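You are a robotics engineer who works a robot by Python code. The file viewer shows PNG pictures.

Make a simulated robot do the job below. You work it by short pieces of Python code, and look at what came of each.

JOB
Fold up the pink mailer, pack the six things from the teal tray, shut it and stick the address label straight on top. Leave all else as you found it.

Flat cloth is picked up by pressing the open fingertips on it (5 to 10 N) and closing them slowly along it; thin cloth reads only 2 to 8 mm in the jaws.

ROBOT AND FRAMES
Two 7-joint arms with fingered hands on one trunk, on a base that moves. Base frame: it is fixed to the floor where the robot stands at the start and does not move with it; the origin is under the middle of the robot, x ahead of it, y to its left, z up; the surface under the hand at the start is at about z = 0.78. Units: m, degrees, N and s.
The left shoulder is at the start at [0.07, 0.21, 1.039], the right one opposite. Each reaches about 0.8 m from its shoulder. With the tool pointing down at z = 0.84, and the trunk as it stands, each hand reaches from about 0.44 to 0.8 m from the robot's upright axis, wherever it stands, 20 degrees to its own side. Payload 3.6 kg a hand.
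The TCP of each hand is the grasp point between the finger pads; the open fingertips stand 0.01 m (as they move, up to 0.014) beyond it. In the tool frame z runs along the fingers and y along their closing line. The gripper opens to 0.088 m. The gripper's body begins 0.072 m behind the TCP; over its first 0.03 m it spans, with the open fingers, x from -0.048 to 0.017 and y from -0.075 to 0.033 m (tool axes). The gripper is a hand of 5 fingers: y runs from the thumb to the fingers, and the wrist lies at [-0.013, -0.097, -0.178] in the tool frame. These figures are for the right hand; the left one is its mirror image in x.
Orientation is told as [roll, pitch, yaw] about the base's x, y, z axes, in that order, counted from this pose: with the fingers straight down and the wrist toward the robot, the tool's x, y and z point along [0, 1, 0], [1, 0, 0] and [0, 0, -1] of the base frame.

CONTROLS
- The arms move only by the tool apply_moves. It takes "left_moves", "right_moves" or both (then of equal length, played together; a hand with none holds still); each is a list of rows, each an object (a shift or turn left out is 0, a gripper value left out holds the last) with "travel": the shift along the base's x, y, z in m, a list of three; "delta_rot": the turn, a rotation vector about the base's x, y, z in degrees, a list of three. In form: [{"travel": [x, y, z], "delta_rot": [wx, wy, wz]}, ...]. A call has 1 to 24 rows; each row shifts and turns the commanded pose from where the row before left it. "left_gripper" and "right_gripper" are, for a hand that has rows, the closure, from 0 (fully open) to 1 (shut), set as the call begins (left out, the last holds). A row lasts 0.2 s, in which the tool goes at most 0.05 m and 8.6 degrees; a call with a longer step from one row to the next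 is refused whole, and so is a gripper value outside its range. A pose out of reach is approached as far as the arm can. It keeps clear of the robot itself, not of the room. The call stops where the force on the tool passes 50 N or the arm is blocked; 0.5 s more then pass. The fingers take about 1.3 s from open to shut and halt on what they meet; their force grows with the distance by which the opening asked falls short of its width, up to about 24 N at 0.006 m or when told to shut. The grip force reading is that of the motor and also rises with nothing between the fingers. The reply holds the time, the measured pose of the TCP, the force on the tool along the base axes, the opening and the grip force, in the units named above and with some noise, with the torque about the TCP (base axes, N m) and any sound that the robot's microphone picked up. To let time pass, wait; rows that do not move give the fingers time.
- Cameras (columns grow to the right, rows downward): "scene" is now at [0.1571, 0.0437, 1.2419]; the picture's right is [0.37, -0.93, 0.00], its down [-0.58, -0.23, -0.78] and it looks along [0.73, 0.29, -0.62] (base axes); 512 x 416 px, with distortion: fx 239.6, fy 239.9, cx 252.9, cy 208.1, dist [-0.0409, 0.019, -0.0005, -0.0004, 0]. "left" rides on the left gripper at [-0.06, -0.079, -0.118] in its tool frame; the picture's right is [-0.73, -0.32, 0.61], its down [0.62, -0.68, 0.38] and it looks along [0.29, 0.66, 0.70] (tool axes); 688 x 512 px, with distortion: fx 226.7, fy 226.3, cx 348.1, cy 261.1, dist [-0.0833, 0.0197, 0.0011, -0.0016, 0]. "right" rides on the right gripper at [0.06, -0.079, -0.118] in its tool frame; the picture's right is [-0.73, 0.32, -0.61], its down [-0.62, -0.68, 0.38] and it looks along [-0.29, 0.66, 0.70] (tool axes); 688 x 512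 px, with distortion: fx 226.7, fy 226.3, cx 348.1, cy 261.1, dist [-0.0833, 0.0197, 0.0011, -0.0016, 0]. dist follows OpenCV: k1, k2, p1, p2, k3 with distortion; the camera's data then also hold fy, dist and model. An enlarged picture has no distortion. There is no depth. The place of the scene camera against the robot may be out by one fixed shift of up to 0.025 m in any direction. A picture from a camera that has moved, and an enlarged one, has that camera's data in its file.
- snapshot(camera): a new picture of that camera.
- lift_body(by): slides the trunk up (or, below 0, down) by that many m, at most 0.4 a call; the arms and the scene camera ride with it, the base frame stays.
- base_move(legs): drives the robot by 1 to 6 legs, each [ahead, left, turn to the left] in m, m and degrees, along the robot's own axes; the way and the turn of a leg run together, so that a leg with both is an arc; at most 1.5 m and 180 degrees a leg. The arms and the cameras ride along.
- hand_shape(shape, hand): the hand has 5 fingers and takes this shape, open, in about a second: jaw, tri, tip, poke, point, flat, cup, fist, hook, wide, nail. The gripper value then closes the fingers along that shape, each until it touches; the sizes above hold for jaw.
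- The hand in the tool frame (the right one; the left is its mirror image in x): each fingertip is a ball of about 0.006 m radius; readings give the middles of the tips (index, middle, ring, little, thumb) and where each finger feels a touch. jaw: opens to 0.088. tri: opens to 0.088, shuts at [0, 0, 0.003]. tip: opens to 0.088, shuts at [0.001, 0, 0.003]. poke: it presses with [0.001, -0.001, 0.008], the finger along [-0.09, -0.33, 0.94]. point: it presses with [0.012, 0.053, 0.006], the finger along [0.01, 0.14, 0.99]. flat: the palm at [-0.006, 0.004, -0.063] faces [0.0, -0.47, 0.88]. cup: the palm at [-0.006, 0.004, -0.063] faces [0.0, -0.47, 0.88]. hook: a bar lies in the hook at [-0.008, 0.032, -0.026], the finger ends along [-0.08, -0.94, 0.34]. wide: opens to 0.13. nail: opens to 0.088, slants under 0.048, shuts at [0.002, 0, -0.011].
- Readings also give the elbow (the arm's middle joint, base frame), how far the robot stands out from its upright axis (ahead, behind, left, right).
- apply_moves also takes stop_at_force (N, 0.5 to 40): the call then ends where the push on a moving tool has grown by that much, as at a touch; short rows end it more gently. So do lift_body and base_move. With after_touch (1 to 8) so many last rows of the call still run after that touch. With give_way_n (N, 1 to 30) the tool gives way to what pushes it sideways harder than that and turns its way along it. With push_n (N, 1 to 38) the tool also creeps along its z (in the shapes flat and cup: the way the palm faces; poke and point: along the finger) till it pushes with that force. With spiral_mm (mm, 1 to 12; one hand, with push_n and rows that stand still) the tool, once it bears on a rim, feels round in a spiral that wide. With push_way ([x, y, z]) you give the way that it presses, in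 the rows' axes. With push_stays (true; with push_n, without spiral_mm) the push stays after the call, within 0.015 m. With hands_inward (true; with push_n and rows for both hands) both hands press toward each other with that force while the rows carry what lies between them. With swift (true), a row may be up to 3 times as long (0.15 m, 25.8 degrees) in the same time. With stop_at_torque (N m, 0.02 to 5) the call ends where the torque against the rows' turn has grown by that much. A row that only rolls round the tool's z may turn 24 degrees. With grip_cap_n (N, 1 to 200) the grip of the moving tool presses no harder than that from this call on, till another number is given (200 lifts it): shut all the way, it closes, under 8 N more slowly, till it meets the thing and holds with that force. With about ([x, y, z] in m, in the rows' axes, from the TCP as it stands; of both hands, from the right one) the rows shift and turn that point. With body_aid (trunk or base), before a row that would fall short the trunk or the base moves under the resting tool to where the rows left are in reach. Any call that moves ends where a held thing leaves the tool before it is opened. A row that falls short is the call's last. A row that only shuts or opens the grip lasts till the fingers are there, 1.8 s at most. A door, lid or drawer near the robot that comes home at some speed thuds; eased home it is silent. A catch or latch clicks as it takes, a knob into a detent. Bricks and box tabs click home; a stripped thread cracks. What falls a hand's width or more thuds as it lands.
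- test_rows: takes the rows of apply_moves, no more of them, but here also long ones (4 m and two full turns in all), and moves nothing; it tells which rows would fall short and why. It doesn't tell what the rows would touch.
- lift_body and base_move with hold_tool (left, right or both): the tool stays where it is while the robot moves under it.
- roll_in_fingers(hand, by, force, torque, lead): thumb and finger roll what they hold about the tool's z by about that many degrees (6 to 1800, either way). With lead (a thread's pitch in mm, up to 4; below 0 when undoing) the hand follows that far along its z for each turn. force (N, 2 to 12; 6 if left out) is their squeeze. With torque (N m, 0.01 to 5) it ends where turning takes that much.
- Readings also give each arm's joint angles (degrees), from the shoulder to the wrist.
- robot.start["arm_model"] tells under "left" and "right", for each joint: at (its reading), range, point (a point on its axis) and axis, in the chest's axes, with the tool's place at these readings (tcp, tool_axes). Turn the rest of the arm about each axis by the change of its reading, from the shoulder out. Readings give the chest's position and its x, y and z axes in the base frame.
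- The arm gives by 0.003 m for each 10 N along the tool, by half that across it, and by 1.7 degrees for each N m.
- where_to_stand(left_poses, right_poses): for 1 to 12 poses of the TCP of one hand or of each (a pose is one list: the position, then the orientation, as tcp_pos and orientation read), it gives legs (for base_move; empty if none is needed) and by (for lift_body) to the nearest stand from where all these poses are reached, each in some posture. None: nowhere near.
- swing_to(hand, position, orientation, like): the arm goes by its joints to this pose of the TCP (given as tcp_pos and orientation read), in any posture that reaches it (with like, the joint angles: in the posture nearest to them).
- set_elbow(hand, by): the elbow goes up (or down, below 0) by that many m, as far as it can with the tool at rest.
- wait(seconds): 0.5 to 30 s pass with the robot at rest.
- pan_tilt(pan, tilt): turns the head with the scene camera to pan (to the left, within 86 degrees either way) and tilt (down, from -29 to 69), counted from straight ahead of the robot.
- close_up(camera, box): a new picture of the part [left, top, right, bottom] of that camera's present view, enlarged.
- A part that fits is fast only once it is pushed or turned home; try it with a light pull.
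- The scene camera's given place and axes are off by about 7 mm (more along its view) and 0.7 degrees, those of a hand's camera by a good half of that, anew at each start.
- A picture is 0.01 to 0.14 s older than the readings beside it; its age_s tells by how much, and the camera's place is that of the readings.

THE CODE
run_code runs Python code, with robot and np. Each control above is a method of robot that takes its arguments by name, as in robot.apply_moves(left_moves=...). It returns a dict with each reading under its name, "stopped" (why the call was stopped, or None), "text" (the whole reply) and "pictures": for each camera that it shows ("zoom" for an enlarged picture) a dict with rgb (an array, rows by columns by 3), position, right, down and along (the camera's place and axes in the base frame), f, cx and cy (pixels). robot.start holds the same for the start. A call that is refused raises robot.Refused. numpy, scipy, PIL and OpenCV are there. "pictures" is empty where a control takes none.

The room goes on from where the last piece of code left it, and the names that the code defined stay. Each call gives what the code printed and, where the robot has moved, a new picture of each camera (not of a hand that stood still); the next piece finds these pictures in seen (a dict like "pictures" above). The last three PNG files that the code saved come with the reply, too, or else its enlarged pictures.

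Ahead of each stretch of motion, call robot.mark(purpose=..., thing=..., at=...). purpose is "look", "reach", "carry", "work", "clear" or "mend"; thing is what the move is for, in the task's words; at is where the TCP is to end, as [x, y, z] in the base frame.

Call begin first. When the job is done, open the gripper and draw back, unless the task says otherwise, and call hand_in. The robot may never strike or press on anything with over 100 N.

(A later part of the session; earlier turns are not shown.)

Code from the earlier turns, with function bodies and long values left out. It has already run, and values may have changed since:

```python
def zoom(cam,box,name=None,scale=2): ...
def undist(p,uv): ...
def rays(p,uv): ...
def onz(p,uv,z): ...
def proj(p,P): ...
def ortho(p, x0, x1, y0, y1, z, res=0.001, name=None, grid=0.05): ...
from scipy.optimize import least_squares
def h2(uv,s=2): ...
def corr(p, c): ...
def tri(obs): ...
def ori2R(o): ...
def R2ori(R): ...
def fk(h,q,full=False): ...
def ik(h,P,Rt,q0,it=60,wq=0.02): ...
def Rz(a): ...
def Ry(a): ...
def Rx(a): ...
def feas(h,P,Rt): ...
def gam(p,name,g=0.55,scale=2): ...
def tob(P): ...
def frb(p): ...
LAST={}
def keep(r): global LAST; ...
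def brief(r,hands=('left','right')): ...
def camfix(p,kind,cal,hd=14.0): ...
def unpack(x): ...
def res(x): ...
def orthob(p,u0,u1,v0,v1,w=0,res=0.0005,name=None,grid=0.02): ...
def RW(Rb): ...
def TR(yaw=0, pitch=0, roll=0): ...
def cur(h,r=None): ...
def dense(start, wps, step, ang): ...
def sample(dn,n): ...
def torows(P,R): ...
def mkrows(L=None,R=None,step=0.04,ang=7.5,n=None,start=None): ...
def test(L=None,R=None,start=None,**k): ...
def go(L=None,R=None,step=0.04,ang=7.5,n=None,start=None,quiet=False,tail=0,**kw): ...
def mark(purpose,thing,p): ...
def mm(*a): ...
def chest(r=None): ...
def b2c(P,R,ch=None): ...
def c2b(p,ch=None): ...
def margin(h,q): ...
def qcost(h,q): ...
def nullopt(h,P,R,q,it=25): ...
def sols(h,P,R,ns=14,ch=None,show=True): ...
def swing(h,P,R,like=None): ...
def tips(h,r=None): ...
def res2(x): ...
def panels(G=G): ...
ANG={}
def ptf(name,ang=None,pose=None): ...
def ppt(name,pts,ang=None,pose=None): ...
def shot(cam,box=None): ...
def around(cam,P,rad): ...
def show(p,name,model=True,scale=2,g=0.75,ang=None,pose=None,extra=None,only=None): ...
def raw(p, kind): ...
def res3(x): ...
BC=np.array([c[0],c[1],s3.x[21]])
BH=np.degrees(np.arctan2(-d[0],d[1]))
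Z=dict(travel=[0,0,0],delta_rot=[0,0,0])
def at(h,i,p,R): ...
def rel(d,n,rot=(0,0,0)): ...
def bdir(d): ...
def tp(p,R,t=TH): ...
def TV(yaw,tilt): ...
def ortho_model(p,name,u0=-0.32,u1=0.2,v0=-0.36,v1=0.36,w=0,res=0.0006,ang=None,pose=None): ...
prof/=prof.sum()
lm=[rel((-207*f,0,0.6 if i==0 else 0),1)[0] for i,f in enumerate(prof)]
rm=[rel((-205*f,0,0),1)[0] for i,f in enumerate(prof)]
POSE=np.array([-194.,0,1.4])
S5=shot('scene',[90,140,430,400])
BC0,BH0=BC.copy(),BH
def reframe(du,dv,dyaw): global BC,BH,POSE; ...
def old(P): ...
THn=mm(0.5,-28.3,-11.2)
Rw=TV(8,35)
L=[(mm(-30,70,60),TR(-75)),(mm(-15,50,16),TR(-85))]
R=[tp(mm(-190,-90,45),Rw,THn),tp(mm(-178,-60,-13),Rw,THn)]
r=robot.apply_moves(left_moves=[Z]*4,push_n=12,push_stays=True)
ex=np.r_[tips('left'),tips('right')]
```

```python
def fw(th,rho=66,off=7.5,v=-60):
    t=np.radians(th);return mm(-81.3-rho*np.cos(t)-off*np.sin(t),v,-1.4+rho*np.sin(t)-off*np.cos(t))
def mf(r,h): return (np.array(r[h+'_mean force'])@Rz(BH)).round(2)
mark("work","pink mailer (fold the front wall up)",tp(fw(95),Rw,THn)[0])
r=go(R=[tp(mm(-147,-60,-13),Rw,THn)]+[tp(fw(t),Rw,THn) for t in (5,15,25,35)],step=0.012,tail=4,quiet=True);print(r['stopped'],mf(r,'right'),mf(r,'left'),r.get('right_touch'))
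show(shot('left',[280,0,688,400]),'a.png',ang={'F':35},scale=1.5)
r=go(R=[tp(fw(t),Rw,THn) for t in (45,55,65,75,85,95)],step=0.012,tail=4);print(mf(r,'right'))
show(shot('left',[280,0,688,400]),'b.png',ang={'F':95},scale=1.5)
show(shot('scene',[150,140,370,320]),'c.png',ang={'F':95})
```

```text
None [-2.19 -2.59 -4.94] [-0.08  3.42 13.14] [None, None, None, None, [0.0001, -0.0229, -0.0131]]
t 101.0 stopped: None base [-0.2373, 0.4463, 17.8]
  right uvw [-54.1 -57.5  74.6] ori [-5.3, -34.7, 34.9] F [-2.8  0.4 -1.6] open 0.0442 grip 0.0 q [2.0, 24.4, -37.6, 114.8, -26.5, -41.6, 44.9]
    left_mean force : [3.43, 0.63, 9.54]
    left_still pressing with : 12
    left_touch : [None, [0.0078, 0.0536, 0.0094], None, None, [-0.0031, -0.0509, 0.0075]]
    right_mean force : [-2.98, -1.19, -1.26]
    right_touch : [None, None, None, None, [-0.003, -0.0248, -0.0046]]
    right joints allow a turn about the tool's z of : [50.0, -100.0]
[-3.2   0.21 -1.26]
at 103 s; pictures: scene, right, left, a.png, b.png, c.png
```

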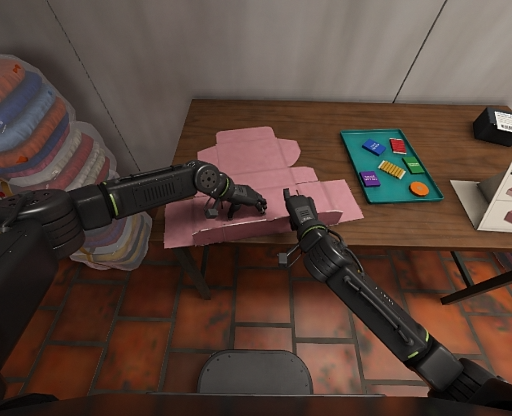

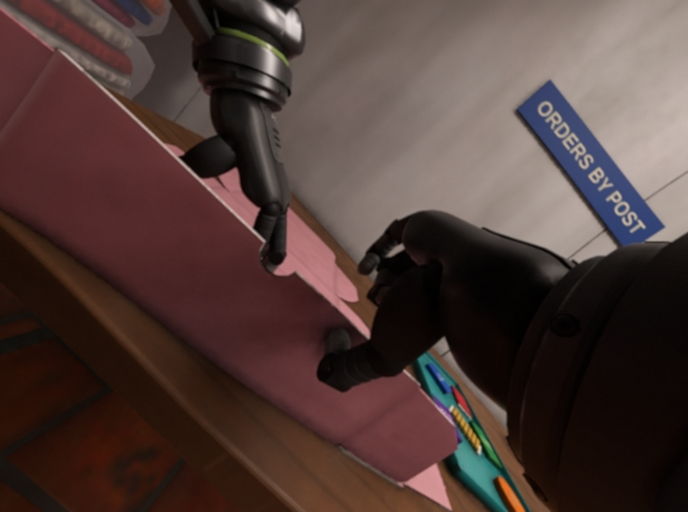

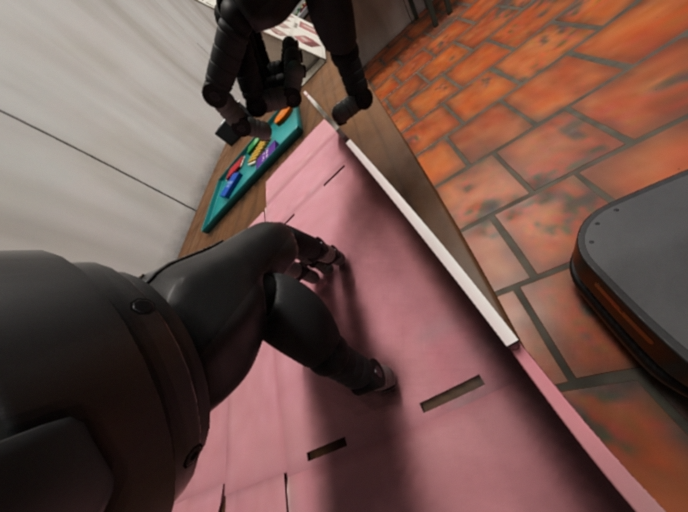

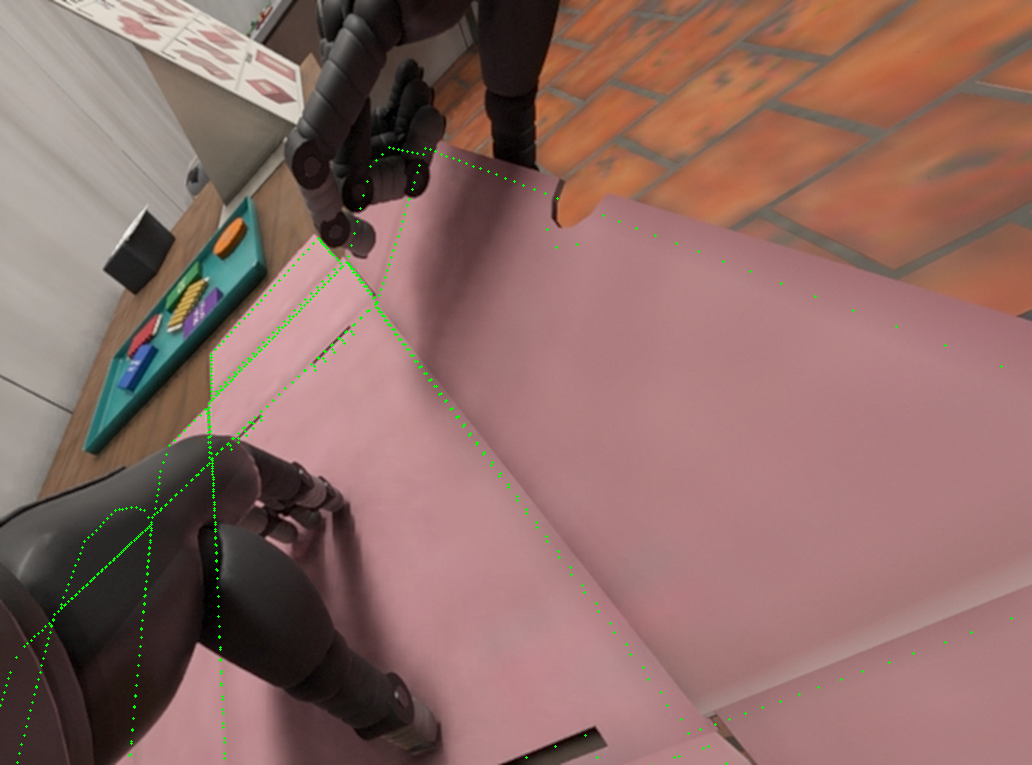

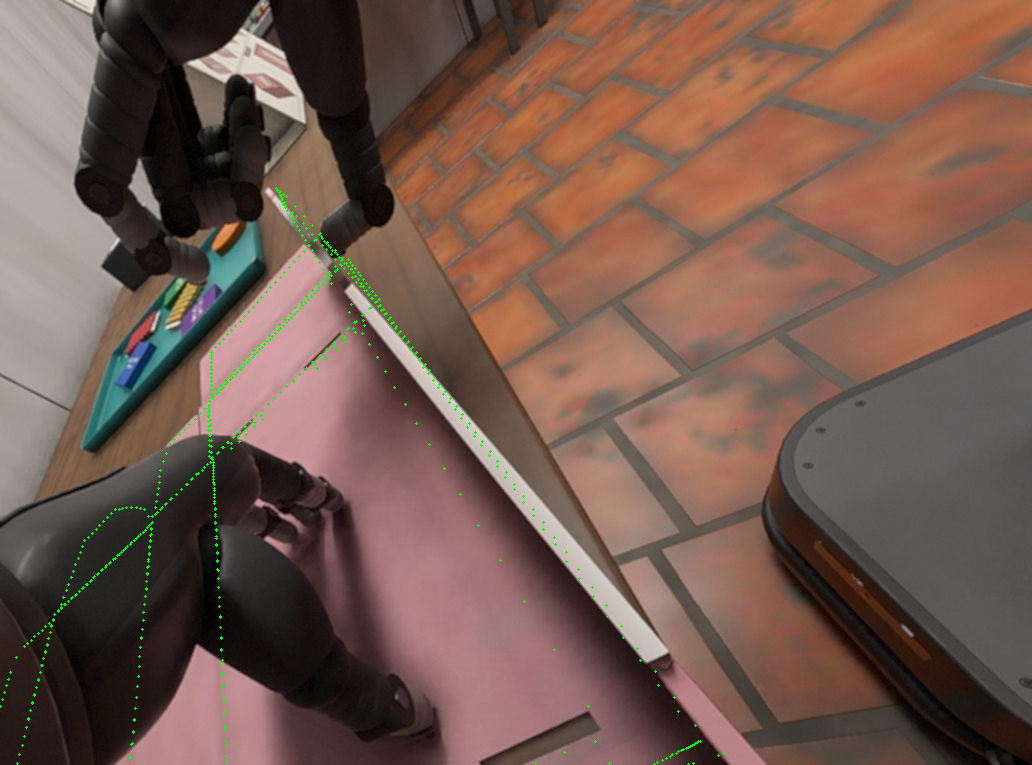

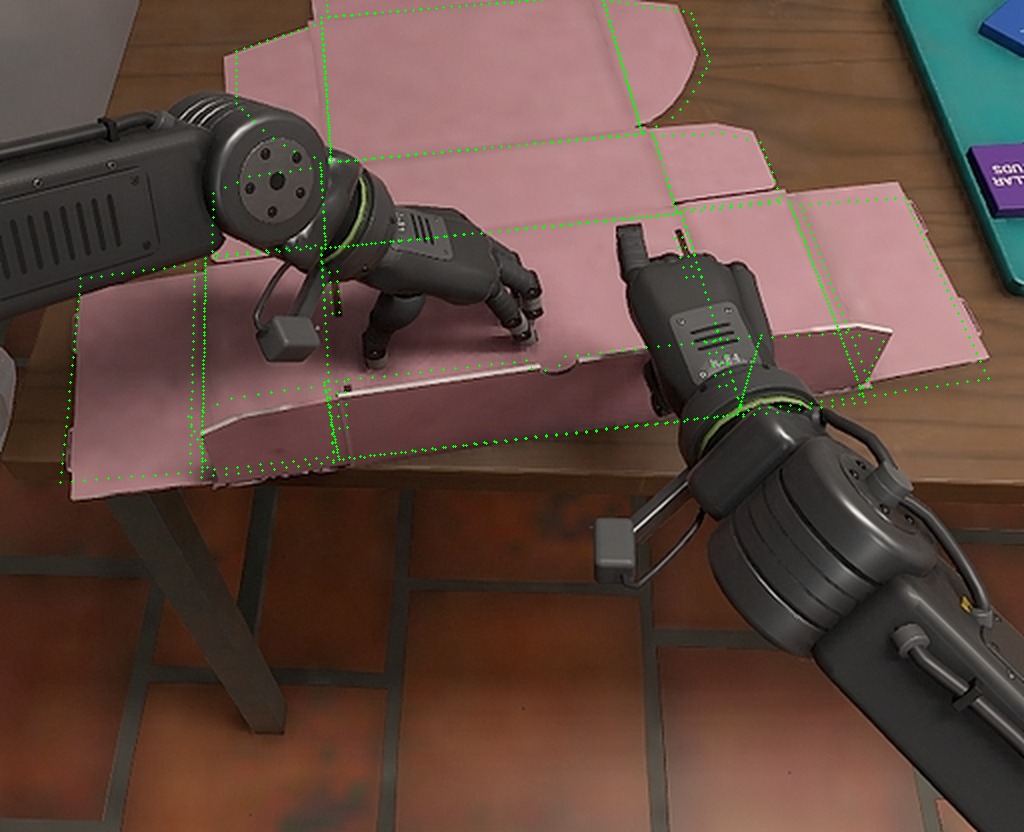

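```python
def fit(obs,keys,pose=True,sc=2,verbose=True):
    # obs: (picture, panel, flat point mm (u,v[,w]), pixel in the saved picture[, scale])
    global POSE
    def un(x):
        a=dict(ANG);a.update(dict(zip(keys,x[3:])));return (x[:3] if pose else POSE),a
    def f(x):
        po,a=un(x);o=[]
        for ob in obs:
            p,n,q,uv=ob[:4];o+=list(proj(p,frb(ppt(n,[q],a,po)))[0]-h2(uv,ob[4] if len(ob)>4 else sc))
        return np.r_[o,(x[:3]-POSE)*1e-3]
    s=least_squares(f,np.r_[POSE,[ANG.get(k,0) for k in keys]])
    po,a=un(s.x);POSE=np.array(po);ANG.update(a)
    if verbose: print('pose',POSE.round(1),{k:round(float(ANG[k]),1) for k in keys},'rms px',np.sqrt(np.mean(s.fun**2)).round(2))
LIF=('iL',(-75.5,286.5));LIB=('iL',(75.5,286.5));RIF=('iR',(-75.5,-286.5));RIB=('iR',(75.5,-286.5))
LFT=('fL',(288.3,183.3));RFT=('fR',(288.3,-183.3));LBE=('eBL',(141.5,199.5));RBE=('eBR',(141.5,-199.5))
sLB=('base',(43.3,119.3));sLF=('base',(-43.3,119.3));sRB=('base',(43.3,-119.3));sRF=('base',(-43.3,-119.3))
p=shot('scene',[150,140,370,320]);ANG['F']=95
fit([(p,*LIF,(72,499)),(p,*RIF,(988,358)),(p,*RIB,(898,182)),(p,*LFT,(225,58)),(p,*RBE,(757,132)),(p,'F',(-159,122.8,-1.4),(338,397)),(p,'eFR',(-141,-199.5,-1.4),(891,331)),(p,'eFL',(-141,199.5,-1.4),(203,435))],['F'])
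reframe(*POSE)
print((tips('right')*1000).round(1),(tips('left')*1000).round(1))
```

```text
pose [ 1.  -4.   2.6] {'F': 91.6} rms px 0.61
[[-41.3 -48.3  99.2]
 [-81.8 -56.8 105.6]
 [-87.6 -71.6 110.8]
 [-90.8 -80.4 115.7]
 [-88.5 -51.8  67.8]] [[-12.9   2.5   7.1]
 [  0.8   2.6   5.7]
 [ 14.8   3.6   9.1]
 [ 27.8   6.4  25.9]
 [-13.8  98.7   5.9]]
at 105 s; pictures: 149_zoom.png
```

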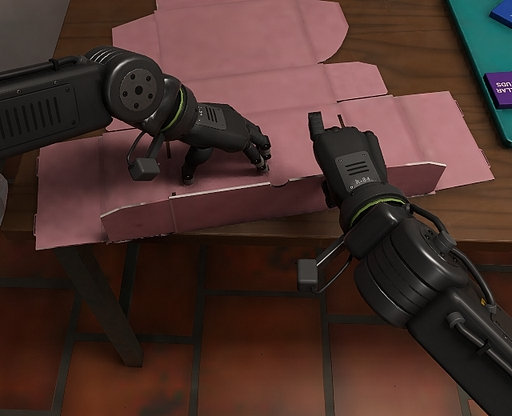

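```python
r=robot.apply_moves(left_moves=[Z]*3,push_n=20,push_stays=True);keep(r)
Rw=cur('right')[1]
mark("work","pink mailer (bend the front wall past upright)",tp(fw(116,v=-52),Rw,THn)[0])
r=go(R=[tp(fw(t,v=-52),Rw,THn) for t in (104,116)],step=0.010,tail=3,quiet=True);print(r['stopped'],mf(r,'right'),mf(r,'left'))
p1=shot('scene',[150,140,370,320]);show(p1,'a.png',ang={'F':114})
r=go(R=[tp(fw(t,v=-52),Rw,THn) for t in (104,92,80,68)],step=0.015,tail=3);print(mf(r,'right'))
p=shot('scene',[150,140,370,320]);show(p,'b.png',ang={'F':90})
show(shot('left',[280,0,688,400]),'c.png',ang={'F':90},scale=1.5)
```

```text
None [-3.21  1.22  0.54] [ 0.62 -2.13 19.14]
t 113.3 stopped: None base [-0.2374, 0.4463, 17.8]
  right uvw [-84.4 -49.4  61.4] ori [-5.4, -34.6, 34.7] F [-0.1 -0.4  0. ] open 0.0444 grip 0.0 q [-3.9, 24.4, -36.1, 116.8, -30.5, -39.3, 45.8]
    left_mean force : [0.48, -1.0, 19.73]
    left_still pressing with : 20
    left_touch : [None, [0.0073, 0.0534, 0.0104], None, None, [-0.0039, -0.0516, 0.0063]]
    right_mean force : [-0.54, -0.01, 0.27]
    right_touch : [None, None, None, None, [-0.0001, -0.0233, -0.0099]]
    right joints allow a turn about the tool's z of : [40.0, -100.0]
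[-0.48  0.25  0.27]
at 115 s; pictures: scene, right, a.png, b.png, c.png
```

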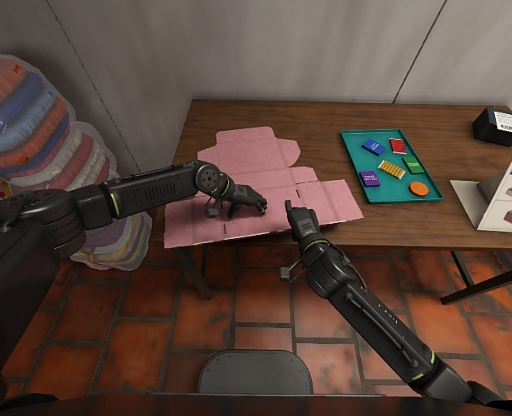

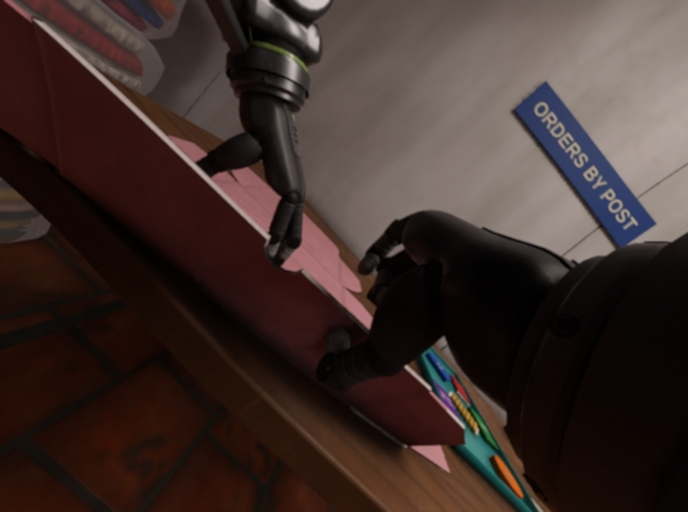

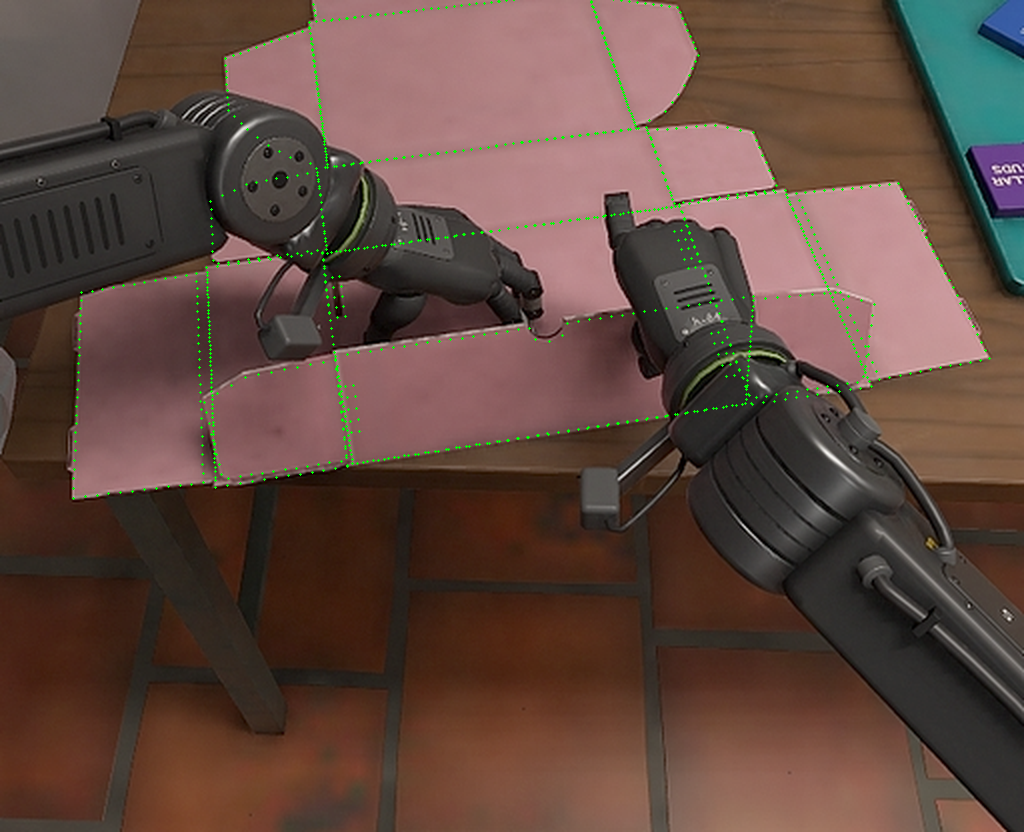

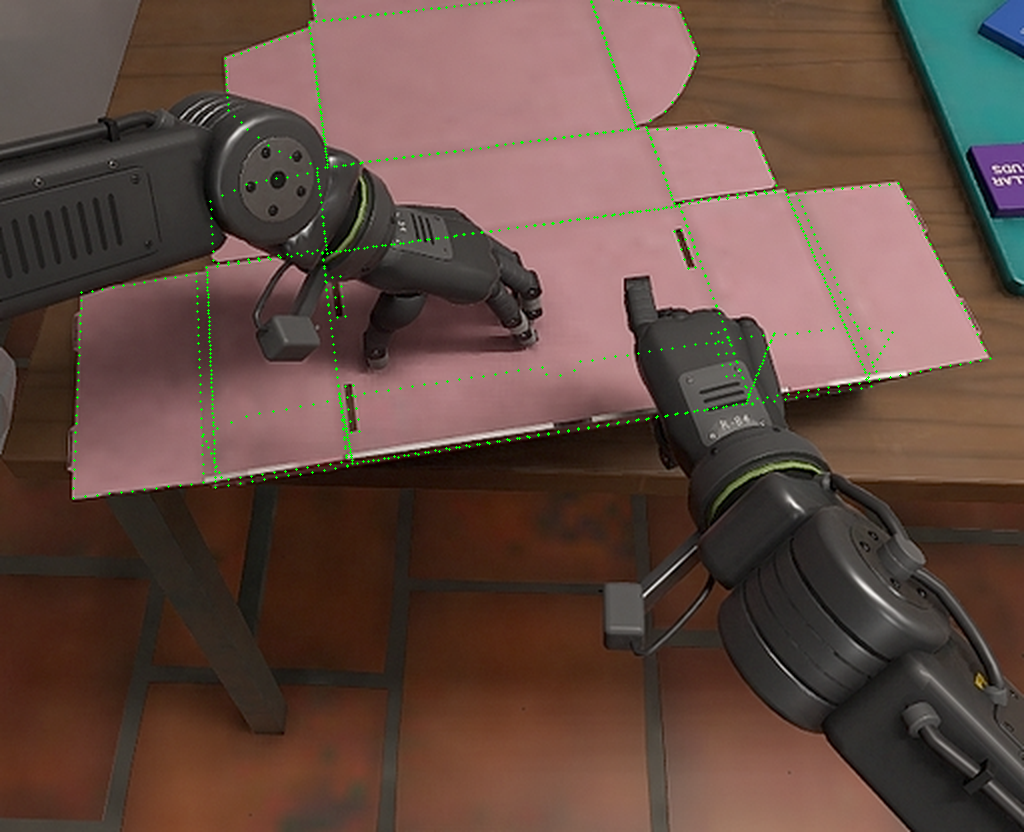

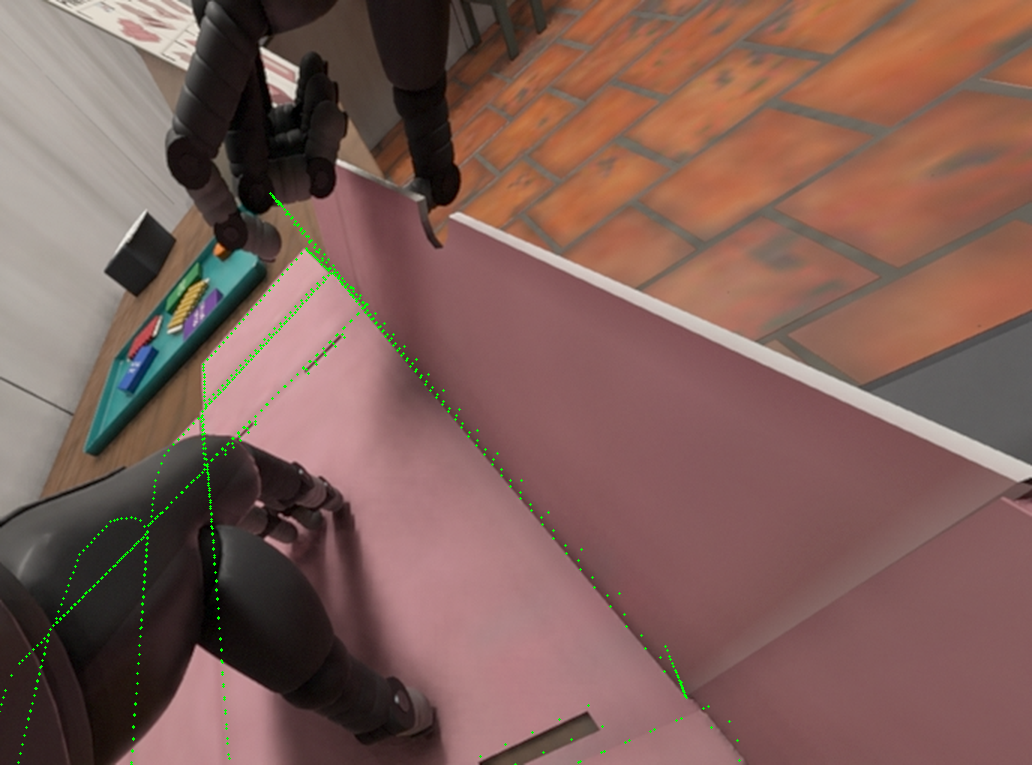

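```python
mark("work","pink mailer (hold the floor panel farther back)",mm(38,50,9))
r=go(L=[(cur('left')[0]+mm(0,0,12),None),(mm(38,50,20),TR(-88)),(mm(38,50,9),TR(-88),0.4)],step=0.015,quiet=True)
r=robot.apply_moves(left_moves=[Z]*4,push_n=20,push_stays=True);brief(r,['left'])
mark("work","pink mailer (bend the front wall past upright)",tp(fw(146,v=-52),Rw,THn)[0])
r=go(R=[tp(fw(t,v=-52),Rw,THn) for t in (80,92,104,116,126,136,146)],step=0.015,tail=3,quiet=True);print(r['stopped'],mf(r,'right'),mf(r,'left'),r.get('right_touch'))
p1=shot('scene',[150,140,370,320]);show(p1,'a.png',ang={'F':144})
r=robot.wait(seconds=3);keep(r);print(mf(r,'right'))
r=go(R=[tp(fw(t,v=-52),Rw,THn) for t in (134,122,110,98,86,76)],step=0.015,tail=3);print(mf(r,'right'))
p=shot('scene',[150,140,370,320]);show(p,'b.png',ang={'F':90})
```

```text
t 118.6 stopped: None base [-0.2374, 0.4463, 17.8]
  left uvw [37.4 53.3  8.9] ori [0.2, -0.8, -60.2] F [-5.2  7.3 19. ] open 0.0879 grip 0.1 q [60.0, 20.0, -81.6, 56.8, 99.6, -47.0, -56.7]
    left_mean force : [-7.46, 3.24, 19.66]
    left_still pressing with : 20
    left_touch : [None, [0.0082, 0.0545, 0.0095], None, None, None]
    right_mean force : [-0.38, -0.18, -0.16]
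    right_touch : [None, None, None, None, [-0.0012, -0.0231, -0.0101]]
    left joints allow a turn about the tool's z of : [20.0, -20.0]
None [-7.08  0.39  7.89] [ 0.3   2.12 17.93] [None, None, None, None, [-0.0023, -0.024, -0.0052]]
[-6.    0.1  10.36]
t 126.3 stopped: None base [-0.2373, 0.4462, 17.8]
  right uvw [-68.5 -50.6  63.7] ori [-5.3, -34.6, 34.8] F [-0.8 -0.2 -0.2] open 0.0436 grip 0.1 q [-1.4, 23.6, -36.1, 114.6, -28.6, -39.2, 44.7]
    left_mean force : [2.92, -0.68, 20.34]
    left_still pressing with : 20
    left_touch : [None, [0.007, 0.053, 0.0084], None, None, None]
    right_mean force : [-0.28, 0.06, 0.1]
    right joints allow a turn about the tool's z of : [40.0, -100.0]
[-0.22  0.19  0.1 ]
at 127 s; pictures: scene, right, left, a.png, b.png
```

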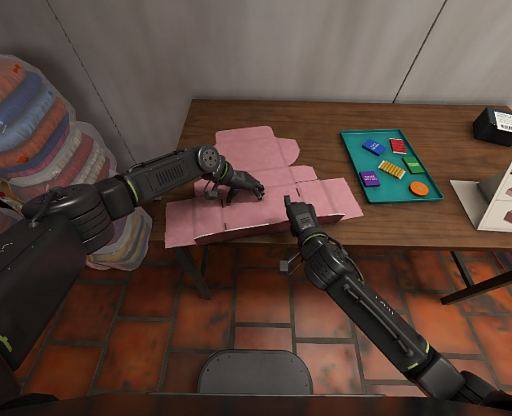

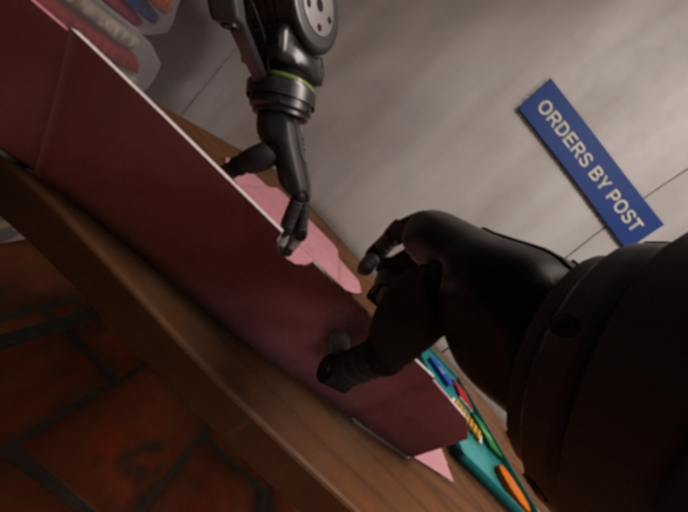

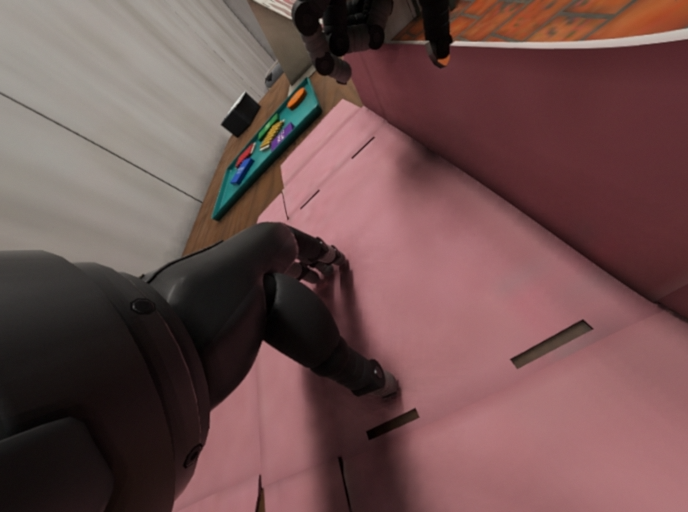

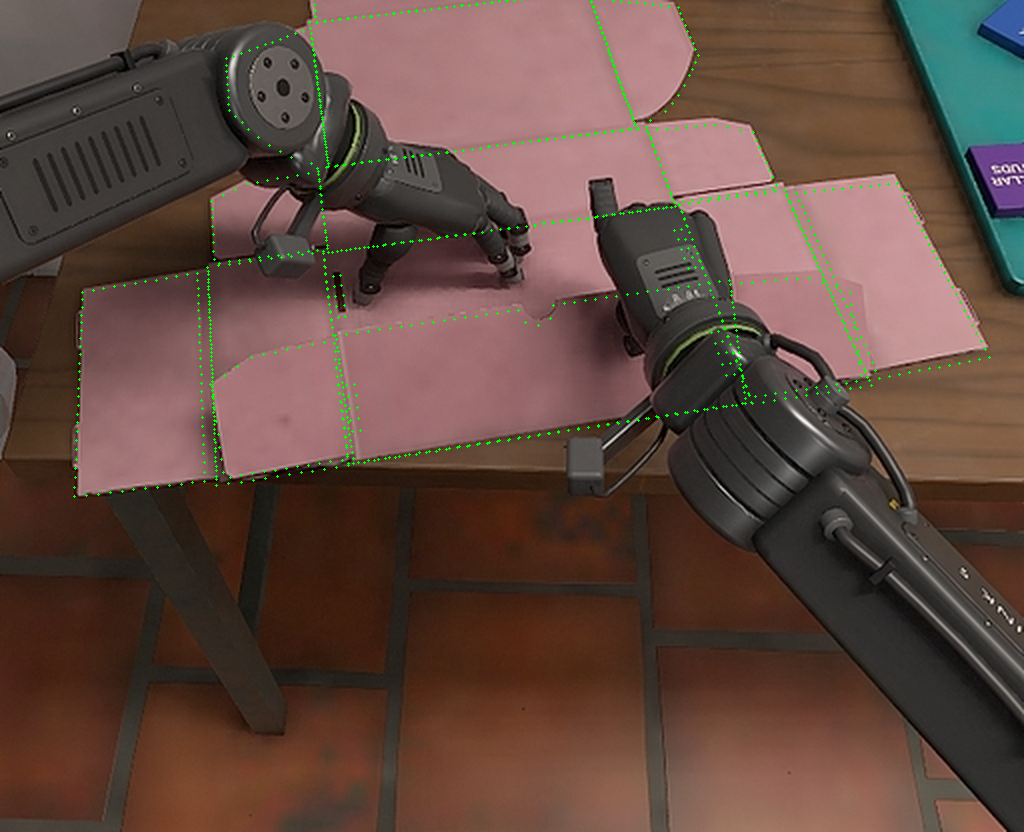

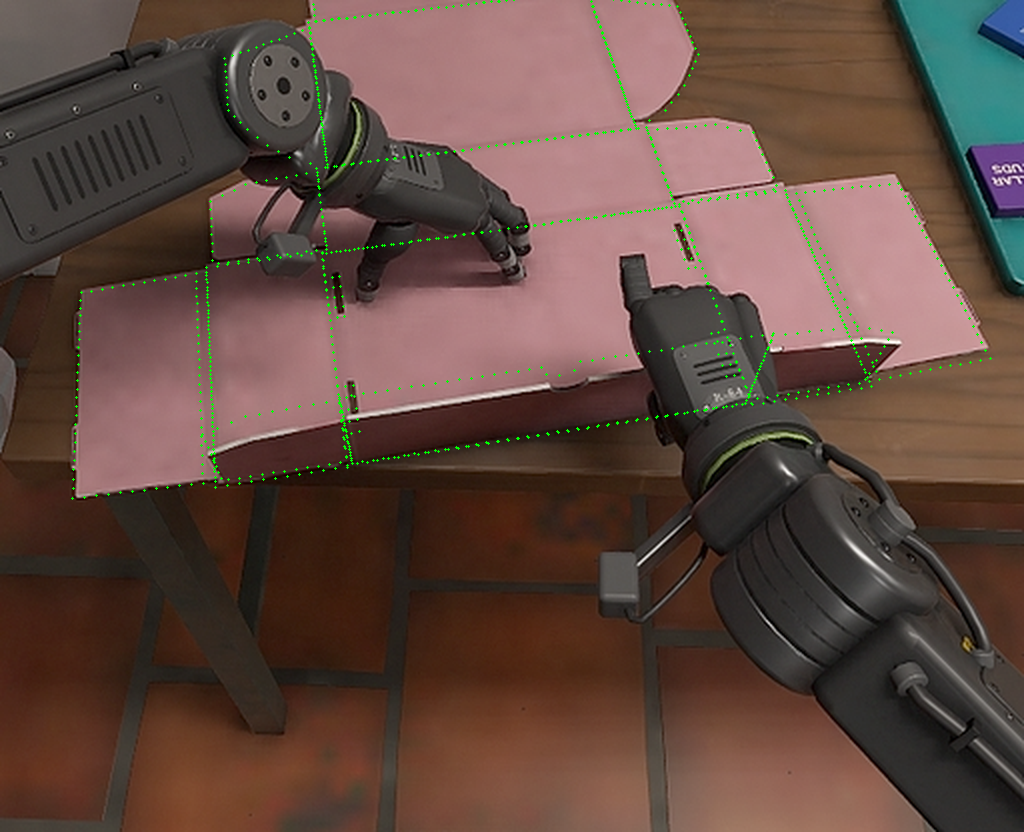

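```python
ANG['F']=140
fit([(p1,*LIF,(78,495)),(p1,*RIF,(986,348)),(p1,*RIB,(894,174)),(p1,*RBE,(755,126)),(p1,'F',(-159,122.8,-2.8),(338,331)),(p1,'eFR',(-141,-199.5,-2.8),(862,285)),(p1,'eFL',(-141,199.5,-2.8),(214,380))],['F','eFL','eFR'])
ANG.update(F=80,eFL=0,eFR=0)
fit([(p,*LIF,(77,496)),(p,*RIF,(987,349)),(p,*RIB,(894,175)),(p,*RBE,(755,126)),(p,'F',(-159,122.8,-1.4),(343,418)),(p,'eFR',(-141,-199.5,-1.4),(900,341)),(p,'eFL',(-141,199.5,-1.4),(208,454))],['F','eFL','eFR'])
reframe(*POSE)
show(shot('left',[300,0,688,400]),'a.png',scale=1.5)
show(shot('right',[0,0,500,512]),'b.png',scale=1.5)
show(shot('scene',[170,205,260,270]),'c.png',model=False)
print((tips('right')*1000).round(1))
```

```text
pose [ 4.  -1.8  0.6] {'F': 141.9, 'eFL': 3.7, 'eFR': -12.2} rms px 0.67
pose [ 3.9 -1.4  0.5] {'F': 79.5, 'eFL': -1.5, 'eFR': 0.2} rms px 0.72
[[ -56.7  -46.1   88.3]
 [ -97.2  -54.2   94.8]
 [-103.2  -69.   100. ]
 [-106.4  -77.8  104.9]
 [-103.3  -51.1   56.3]]
at 131 s; pictures: a.png, b.png, c.png
```

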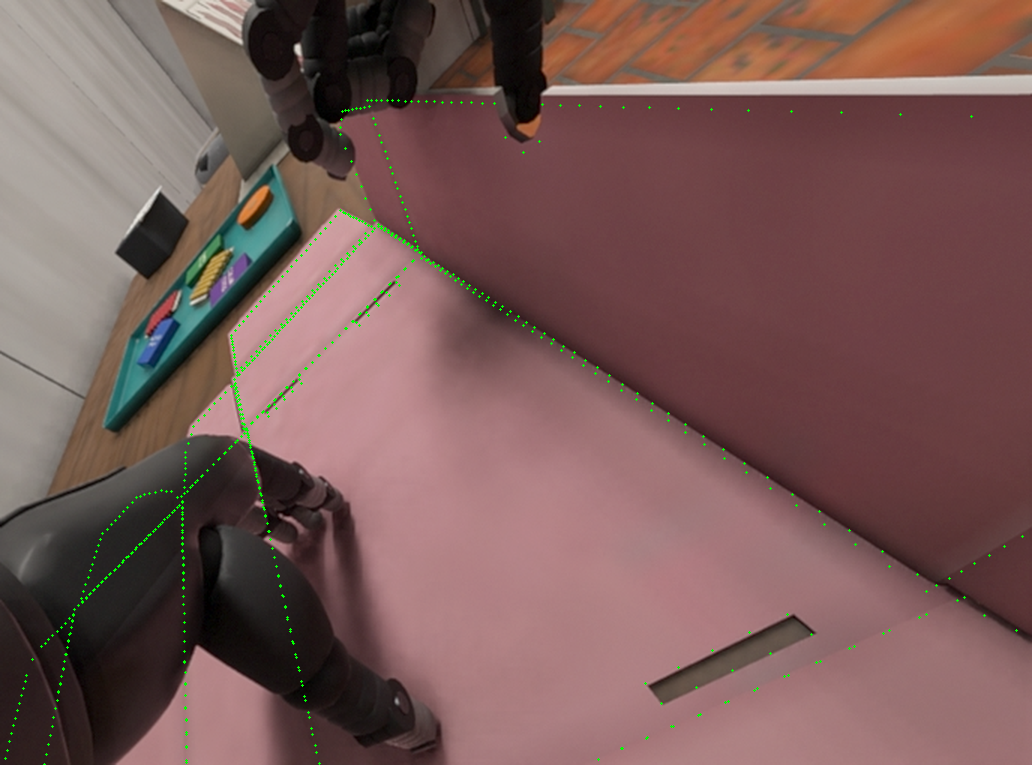

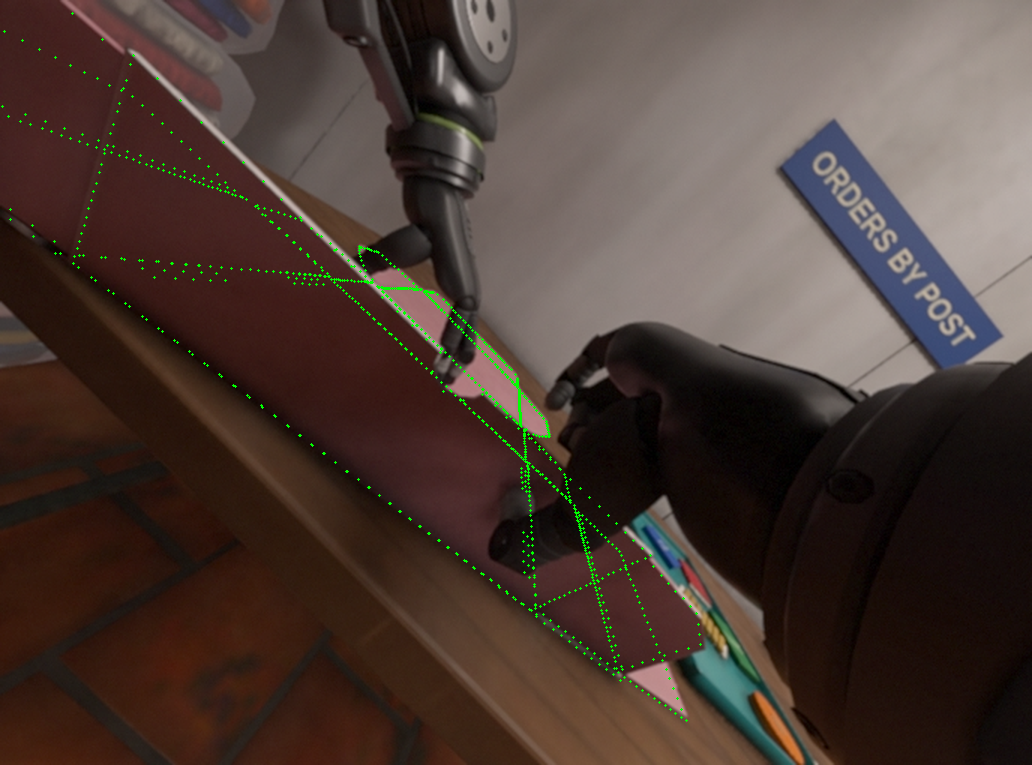

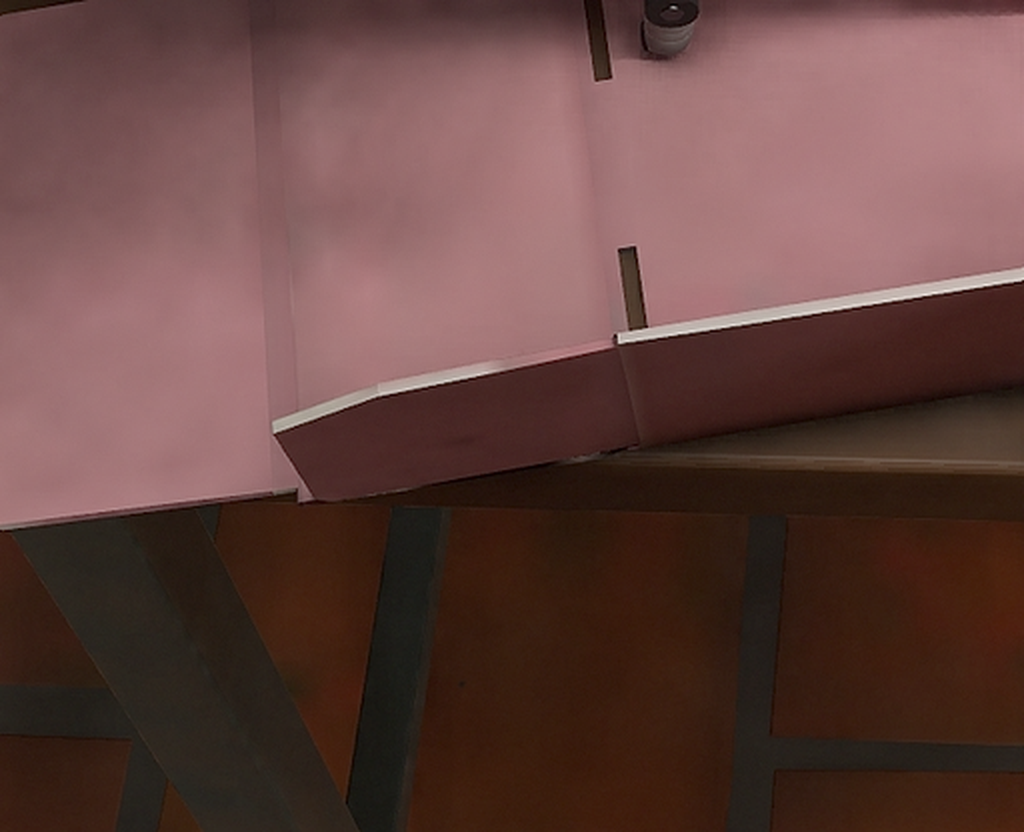

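```python
Sn=shot('scene');show(Sn,'a.png',model=False)
pl=shot('scene',[0,40,200,280]);show(pl,'b.png',model=False)
print('robot in box frame',tob([LAST['robot x, y, heading'][0],LAST['robot x, y, heading'][1],0]),LAST['robot x, y, heading'][2]-BH, 'box in old',old([0,0,0]),BH-BH0)
for z in (0,0.4,0.8,1.0):
    print(z,((onz(Sn,[(148,212),(135,268),(120,160),(100,128),(75,92),(45,62),(60,250),(5,200)],z)-BC0)@Rz(BH0))[:,:2].round(2).tolist())
```

```text
robot in box frame [-0.53617638  0.12209621 -0.78273926] -10.82030064045119 box in old [-0.14343195 -0.01296932  0.        ] 13.606369011170491
0 [[0.33, 0.77], [-0.07, 0.73], [0.82, 1.16], [1.22, 1.51], [1.81, 2.05], [2.46, 2.76], [0.01, 1.24], [0.37, 1.85]]
0.4 [[0.07, 0.54], [-0.21, 0.51], [0.42, 0.82], [0.7, 1.07], [1.12, 1.45], [1.58, 1.95], [-0.15, 0.88], [0.1, 1.31]]
0.8 [[-0.18, 0.32], [-0.35, 0.3], [0.02, 0.48], [0.19, 0.63], [0.43, 0.85], [0.7, 1.15], [-0.32, 0.52], [-0.17, 0.77]]
1.0 [[-0.31, 0.21], [-0.42, 0.19], [-0.18, 0.31], [-0.07, 0.41], [0.09, 0.55], [0.26, 0.74], [-0.4, 0.33], [-0.3, 0.5]]
at 134 s; pictures: a.png, b.png
```

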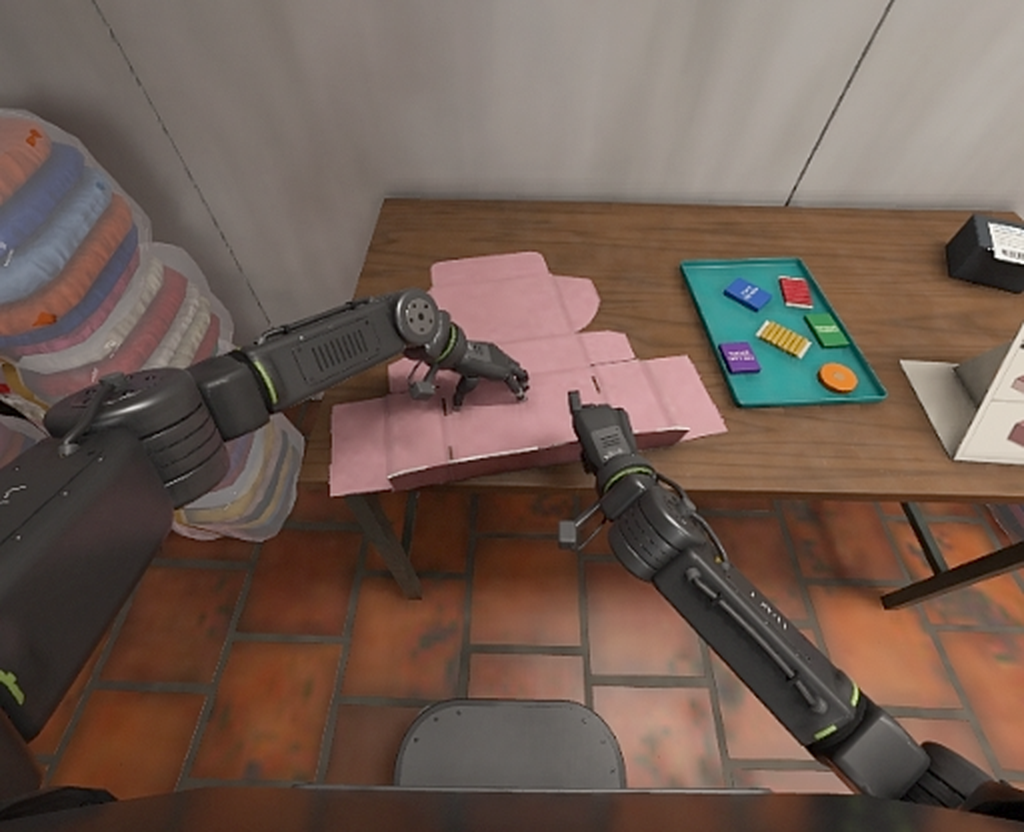

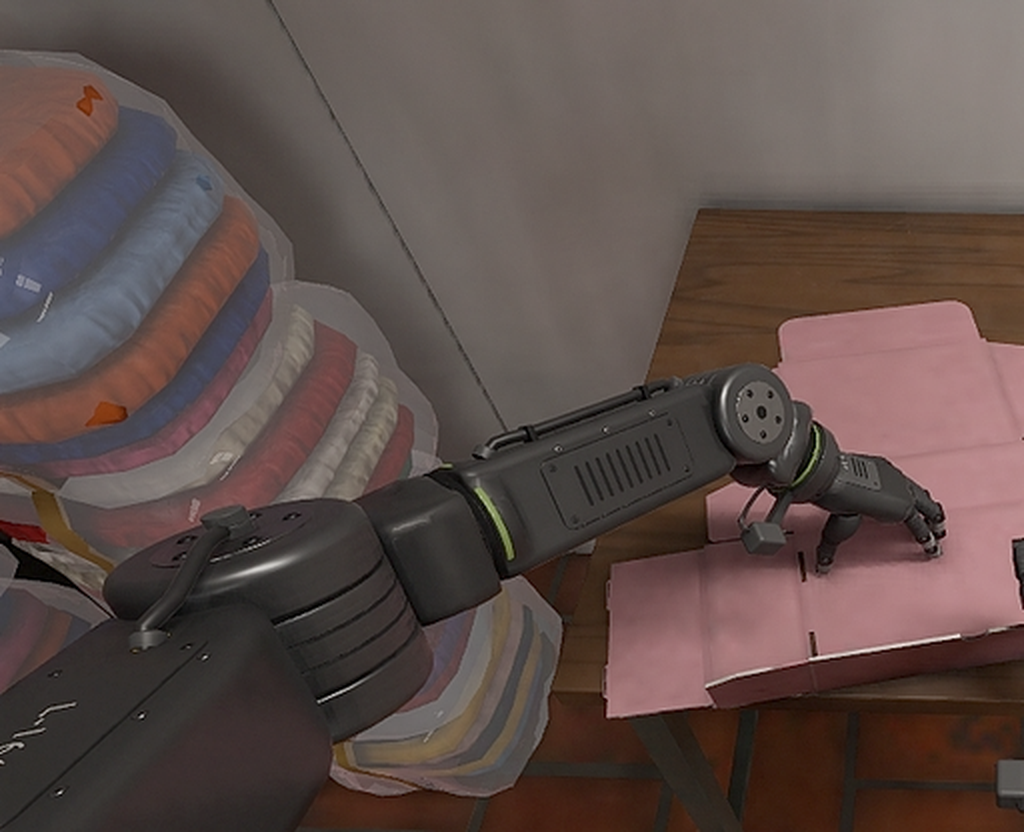

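```python
def chest_at(u,v,hd,dz):
    c,C=chest();p=frb(mm(u,v,0));C2=Rz(BH+hd)
    return np.array([p[0],p[1],c[2]+dz])+C2@np.array([0.003,0,0]),C2
def track(h,wps,q0,ch=None,pr=True):
    T,Ps,Rs=dense(wps[0],wps[1:],0.03,6);n=max(2,int(np.ceil(T[-1])));P,R=sample((T,Ps,Rs),n);q=np.array(q0,float);Q=[];worst=0
    for p_,r_ in zip(P,R):
        a,b=b2c(p_,r_,ch);q,ep,er=ik(h,a,b,q,it=30);q=nullopt(h,a,b,q,it=1);Q.append(q);worst=max(worst,ep+er/300)
    Q=np.array(Q)
    if pr: print(h,'err mm',round(worst*1000,1),'min margins',np.min([margin(h,q) for q in Q],0).round(0),'start',Q[0].round(0),'end',Q[-1].round(0))
    return Q
FI=mm(-12,88,-18)
def bw(th,r,v,off=8):
    t=np.radians(th);return mm(81.3+r*np.cos(t)+off*np.sin(t),v,-1.4+r*np.sin(t)-off*np.cos(t))
Rl=TR(-75,10)
for (u,v,hd,dz) in [(-440,110,-16,-0.05),(-450,90,-11,-0.07),(-430,110,-11,-0.03)]:
    ch=chest_at(u,v,hd,dz);print(u,v,hd,dz)
    sl=sols('left',*tp(mm(230,135,6),Rl,FI),ch=ch,ns=6)
    if sl: track('left',[tp(bw(t,150,135),Rl,FI) for t in (5,30,60,90,120,140)],sl[0],ch)
    sols('right',mm(-93,30,110),TR(0,-8),ch=ch,ns=6);sols('right',mm(-20,0,10),TR(85),ch=ch,ns=5);sols('right',mm(0,-250,10),TR(0),ch=ch,ns=5)
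mark("reach","pink mailer (left hand to the lid's side flap)",mm(120,230,90))
r=go(L=[(cur('left')[0]+mm(0,0,30),None),(mm(30,170,100),TR(-78,5))],R=[(cur('right')[0]+mm(-25,0,10),None),(mm(-170,-20,115),TR(0,5))],right_gripper=0.45)
r=robot.hand_shape(shape='flat',hand='left');keep(r);print(r['left_fingertips'])
```

```text
-440 110 -16 -0.05
    left [ 58.  42. -79.  47. -48.  49.  96.] min margin 32.0 elbow [-59. 410. 252.]
    left [ 51.  40. -61.  47. 117. -53. -80.] min margin 28.0 elbow [-68. 406. 232.]
    left [ 79.   3. 133.  47. 114.  75.  52.] min margin 6.0 elbow [-20. 247. 300.]
left err mm 0.3 min margins [84. 61. 68. 13. 68. 32. 17.] start [ 58.  41. -79.  46. -47.  49.  95.] end [ 18.  86. -50. 131. -96.  24. 155.]
    right [ 107.   12. -121.  130.   55.  -67.  113.] min margin 14.0 elbow [-157. -232.  453.]
    right [ 108.   11. -122.  130. -125.   66.  -66.] min margin 14.0 elbow [-157. -229.  457.]
    right [ 67.  28. -93.  93.  95. -48. -47.] min margin 33.0 elbow [-213. -300.  263.]
    right [ 68.  28. -95.  93. -83.  47. 133.] min margin 34.0 elbow [-211. -300.  269.]
    right [ 45.  56. -68. 105.  40. -50.  40.] min margin 31.0 elbow [-357. -383.  247.]
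    right [  59.   58.  -85.  105. -140.   45. -132.] min margin 24.0 elbow [-342. -392.  281.]
-450 90 -11 -0.07
    left [ 65.  33. -85.  34. -42.  55.  91.] min margin 26.0 elbow [-69. 373. 244.]
    left [ 59.  32. -66.  34. 119. -59. -85.] min margin 22.0 elbow [-76. 370. 227.]
left err mm 0.1 min margins [95. 55. 62. 16. 77. 25. 25.] start [ 65.  32. -85.  32. -42.  56.  90.] end [ 29.  81. -53. 128. -87.  34. 147.]
    right [ 112.   13. -121.  131.   60.  -67.  116.] min margin 13.0 elbow [-147. -229.  457.]
    right [ 68.  32. -92.  97.  93. -48. -40.] min margin 33.0 elbow [-198. -317.  253.]
    right [ 69.  32. -94.  97. -86.  47. 140.] min margin 32.0 elbow [-196. -317.  258.]
    right [ 45.  62. -67. 111.  39. -53.  46.] min margin 28.0 elbow [-344. -408.  244.]
-430 110 -11 -0.03
    left [ 59.  32. -81.  37. -46.  51.  91.] min margin 30.0 elbow [-59. 390. 260.]
    left [ 54.  30. -63.  37. 117. -55. -86.] min margin 26.0 elbow [-67. 387. 243.]
left err mm 0.2 min margins [87. 54. 66. 16. 63. 30. 18.] start [ 59.  31. -81.  35. -45.  51.  90.] end [  21.   75.  -51.  128. -101.   31.  154.]
    right [ 106.   15. -126.  134.   49.  -69.  121.] min margin 10.0 elbow [-121. -222.  463.]
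    right [ 105.   15. -125.  134. -131.   70.  -60.] min margin 10.0 elbow [-122. -224.  459.]
    right [ 59.  36. -88.  98.  88. -48. -44.] min margin 33.0 elbow [-206. -308.  262.]
    right [ 61.  36. -90.  98. -91.  47. 136.] min margin 34.0 elbow [-202. -309.  268.]
    right [ 33.  62. -60. 108.  35. -47.  43.] min margin 34.0 elbow [-350. -386.  267.]
t 138.4 stopped: None base [-0.2374, 0.4463, 17.8]
  left uvw [ 29.5 174.8  92.7] ori [-0.7, -2.7, -49.7] F [-0.4 -0.   0.3] open 0.0811 grip 0.0 q [63.1, 48.1, -79.4, 87.5, 97.8, -46.4, -40.0]
  right uvw [-170.2  -18.1  112.9] ori [0.1, -5.4, 28.5] F [ 0.1  0.8 -0.2] open 0.0484 grip 0.1 q [83.5, 36.5, -119.2, 137.7, 18.1, -81.4, 106.5]
    left joints allow a turn about the tool's z of : [60.0, -180.0]
    right joints allow a turn about the tool's z of : [0.0, -70.0]
[[-0.0099, 0.0778, -0.0164], [0.0089, 0.0847, -0.0119], [0.0279, 0.0775, -0.0147], [0.0446, 0.0613, -0.0273], [-0.0396, 0.044, -0.0377]]
at 140 s; pictures: scene, right, left
```

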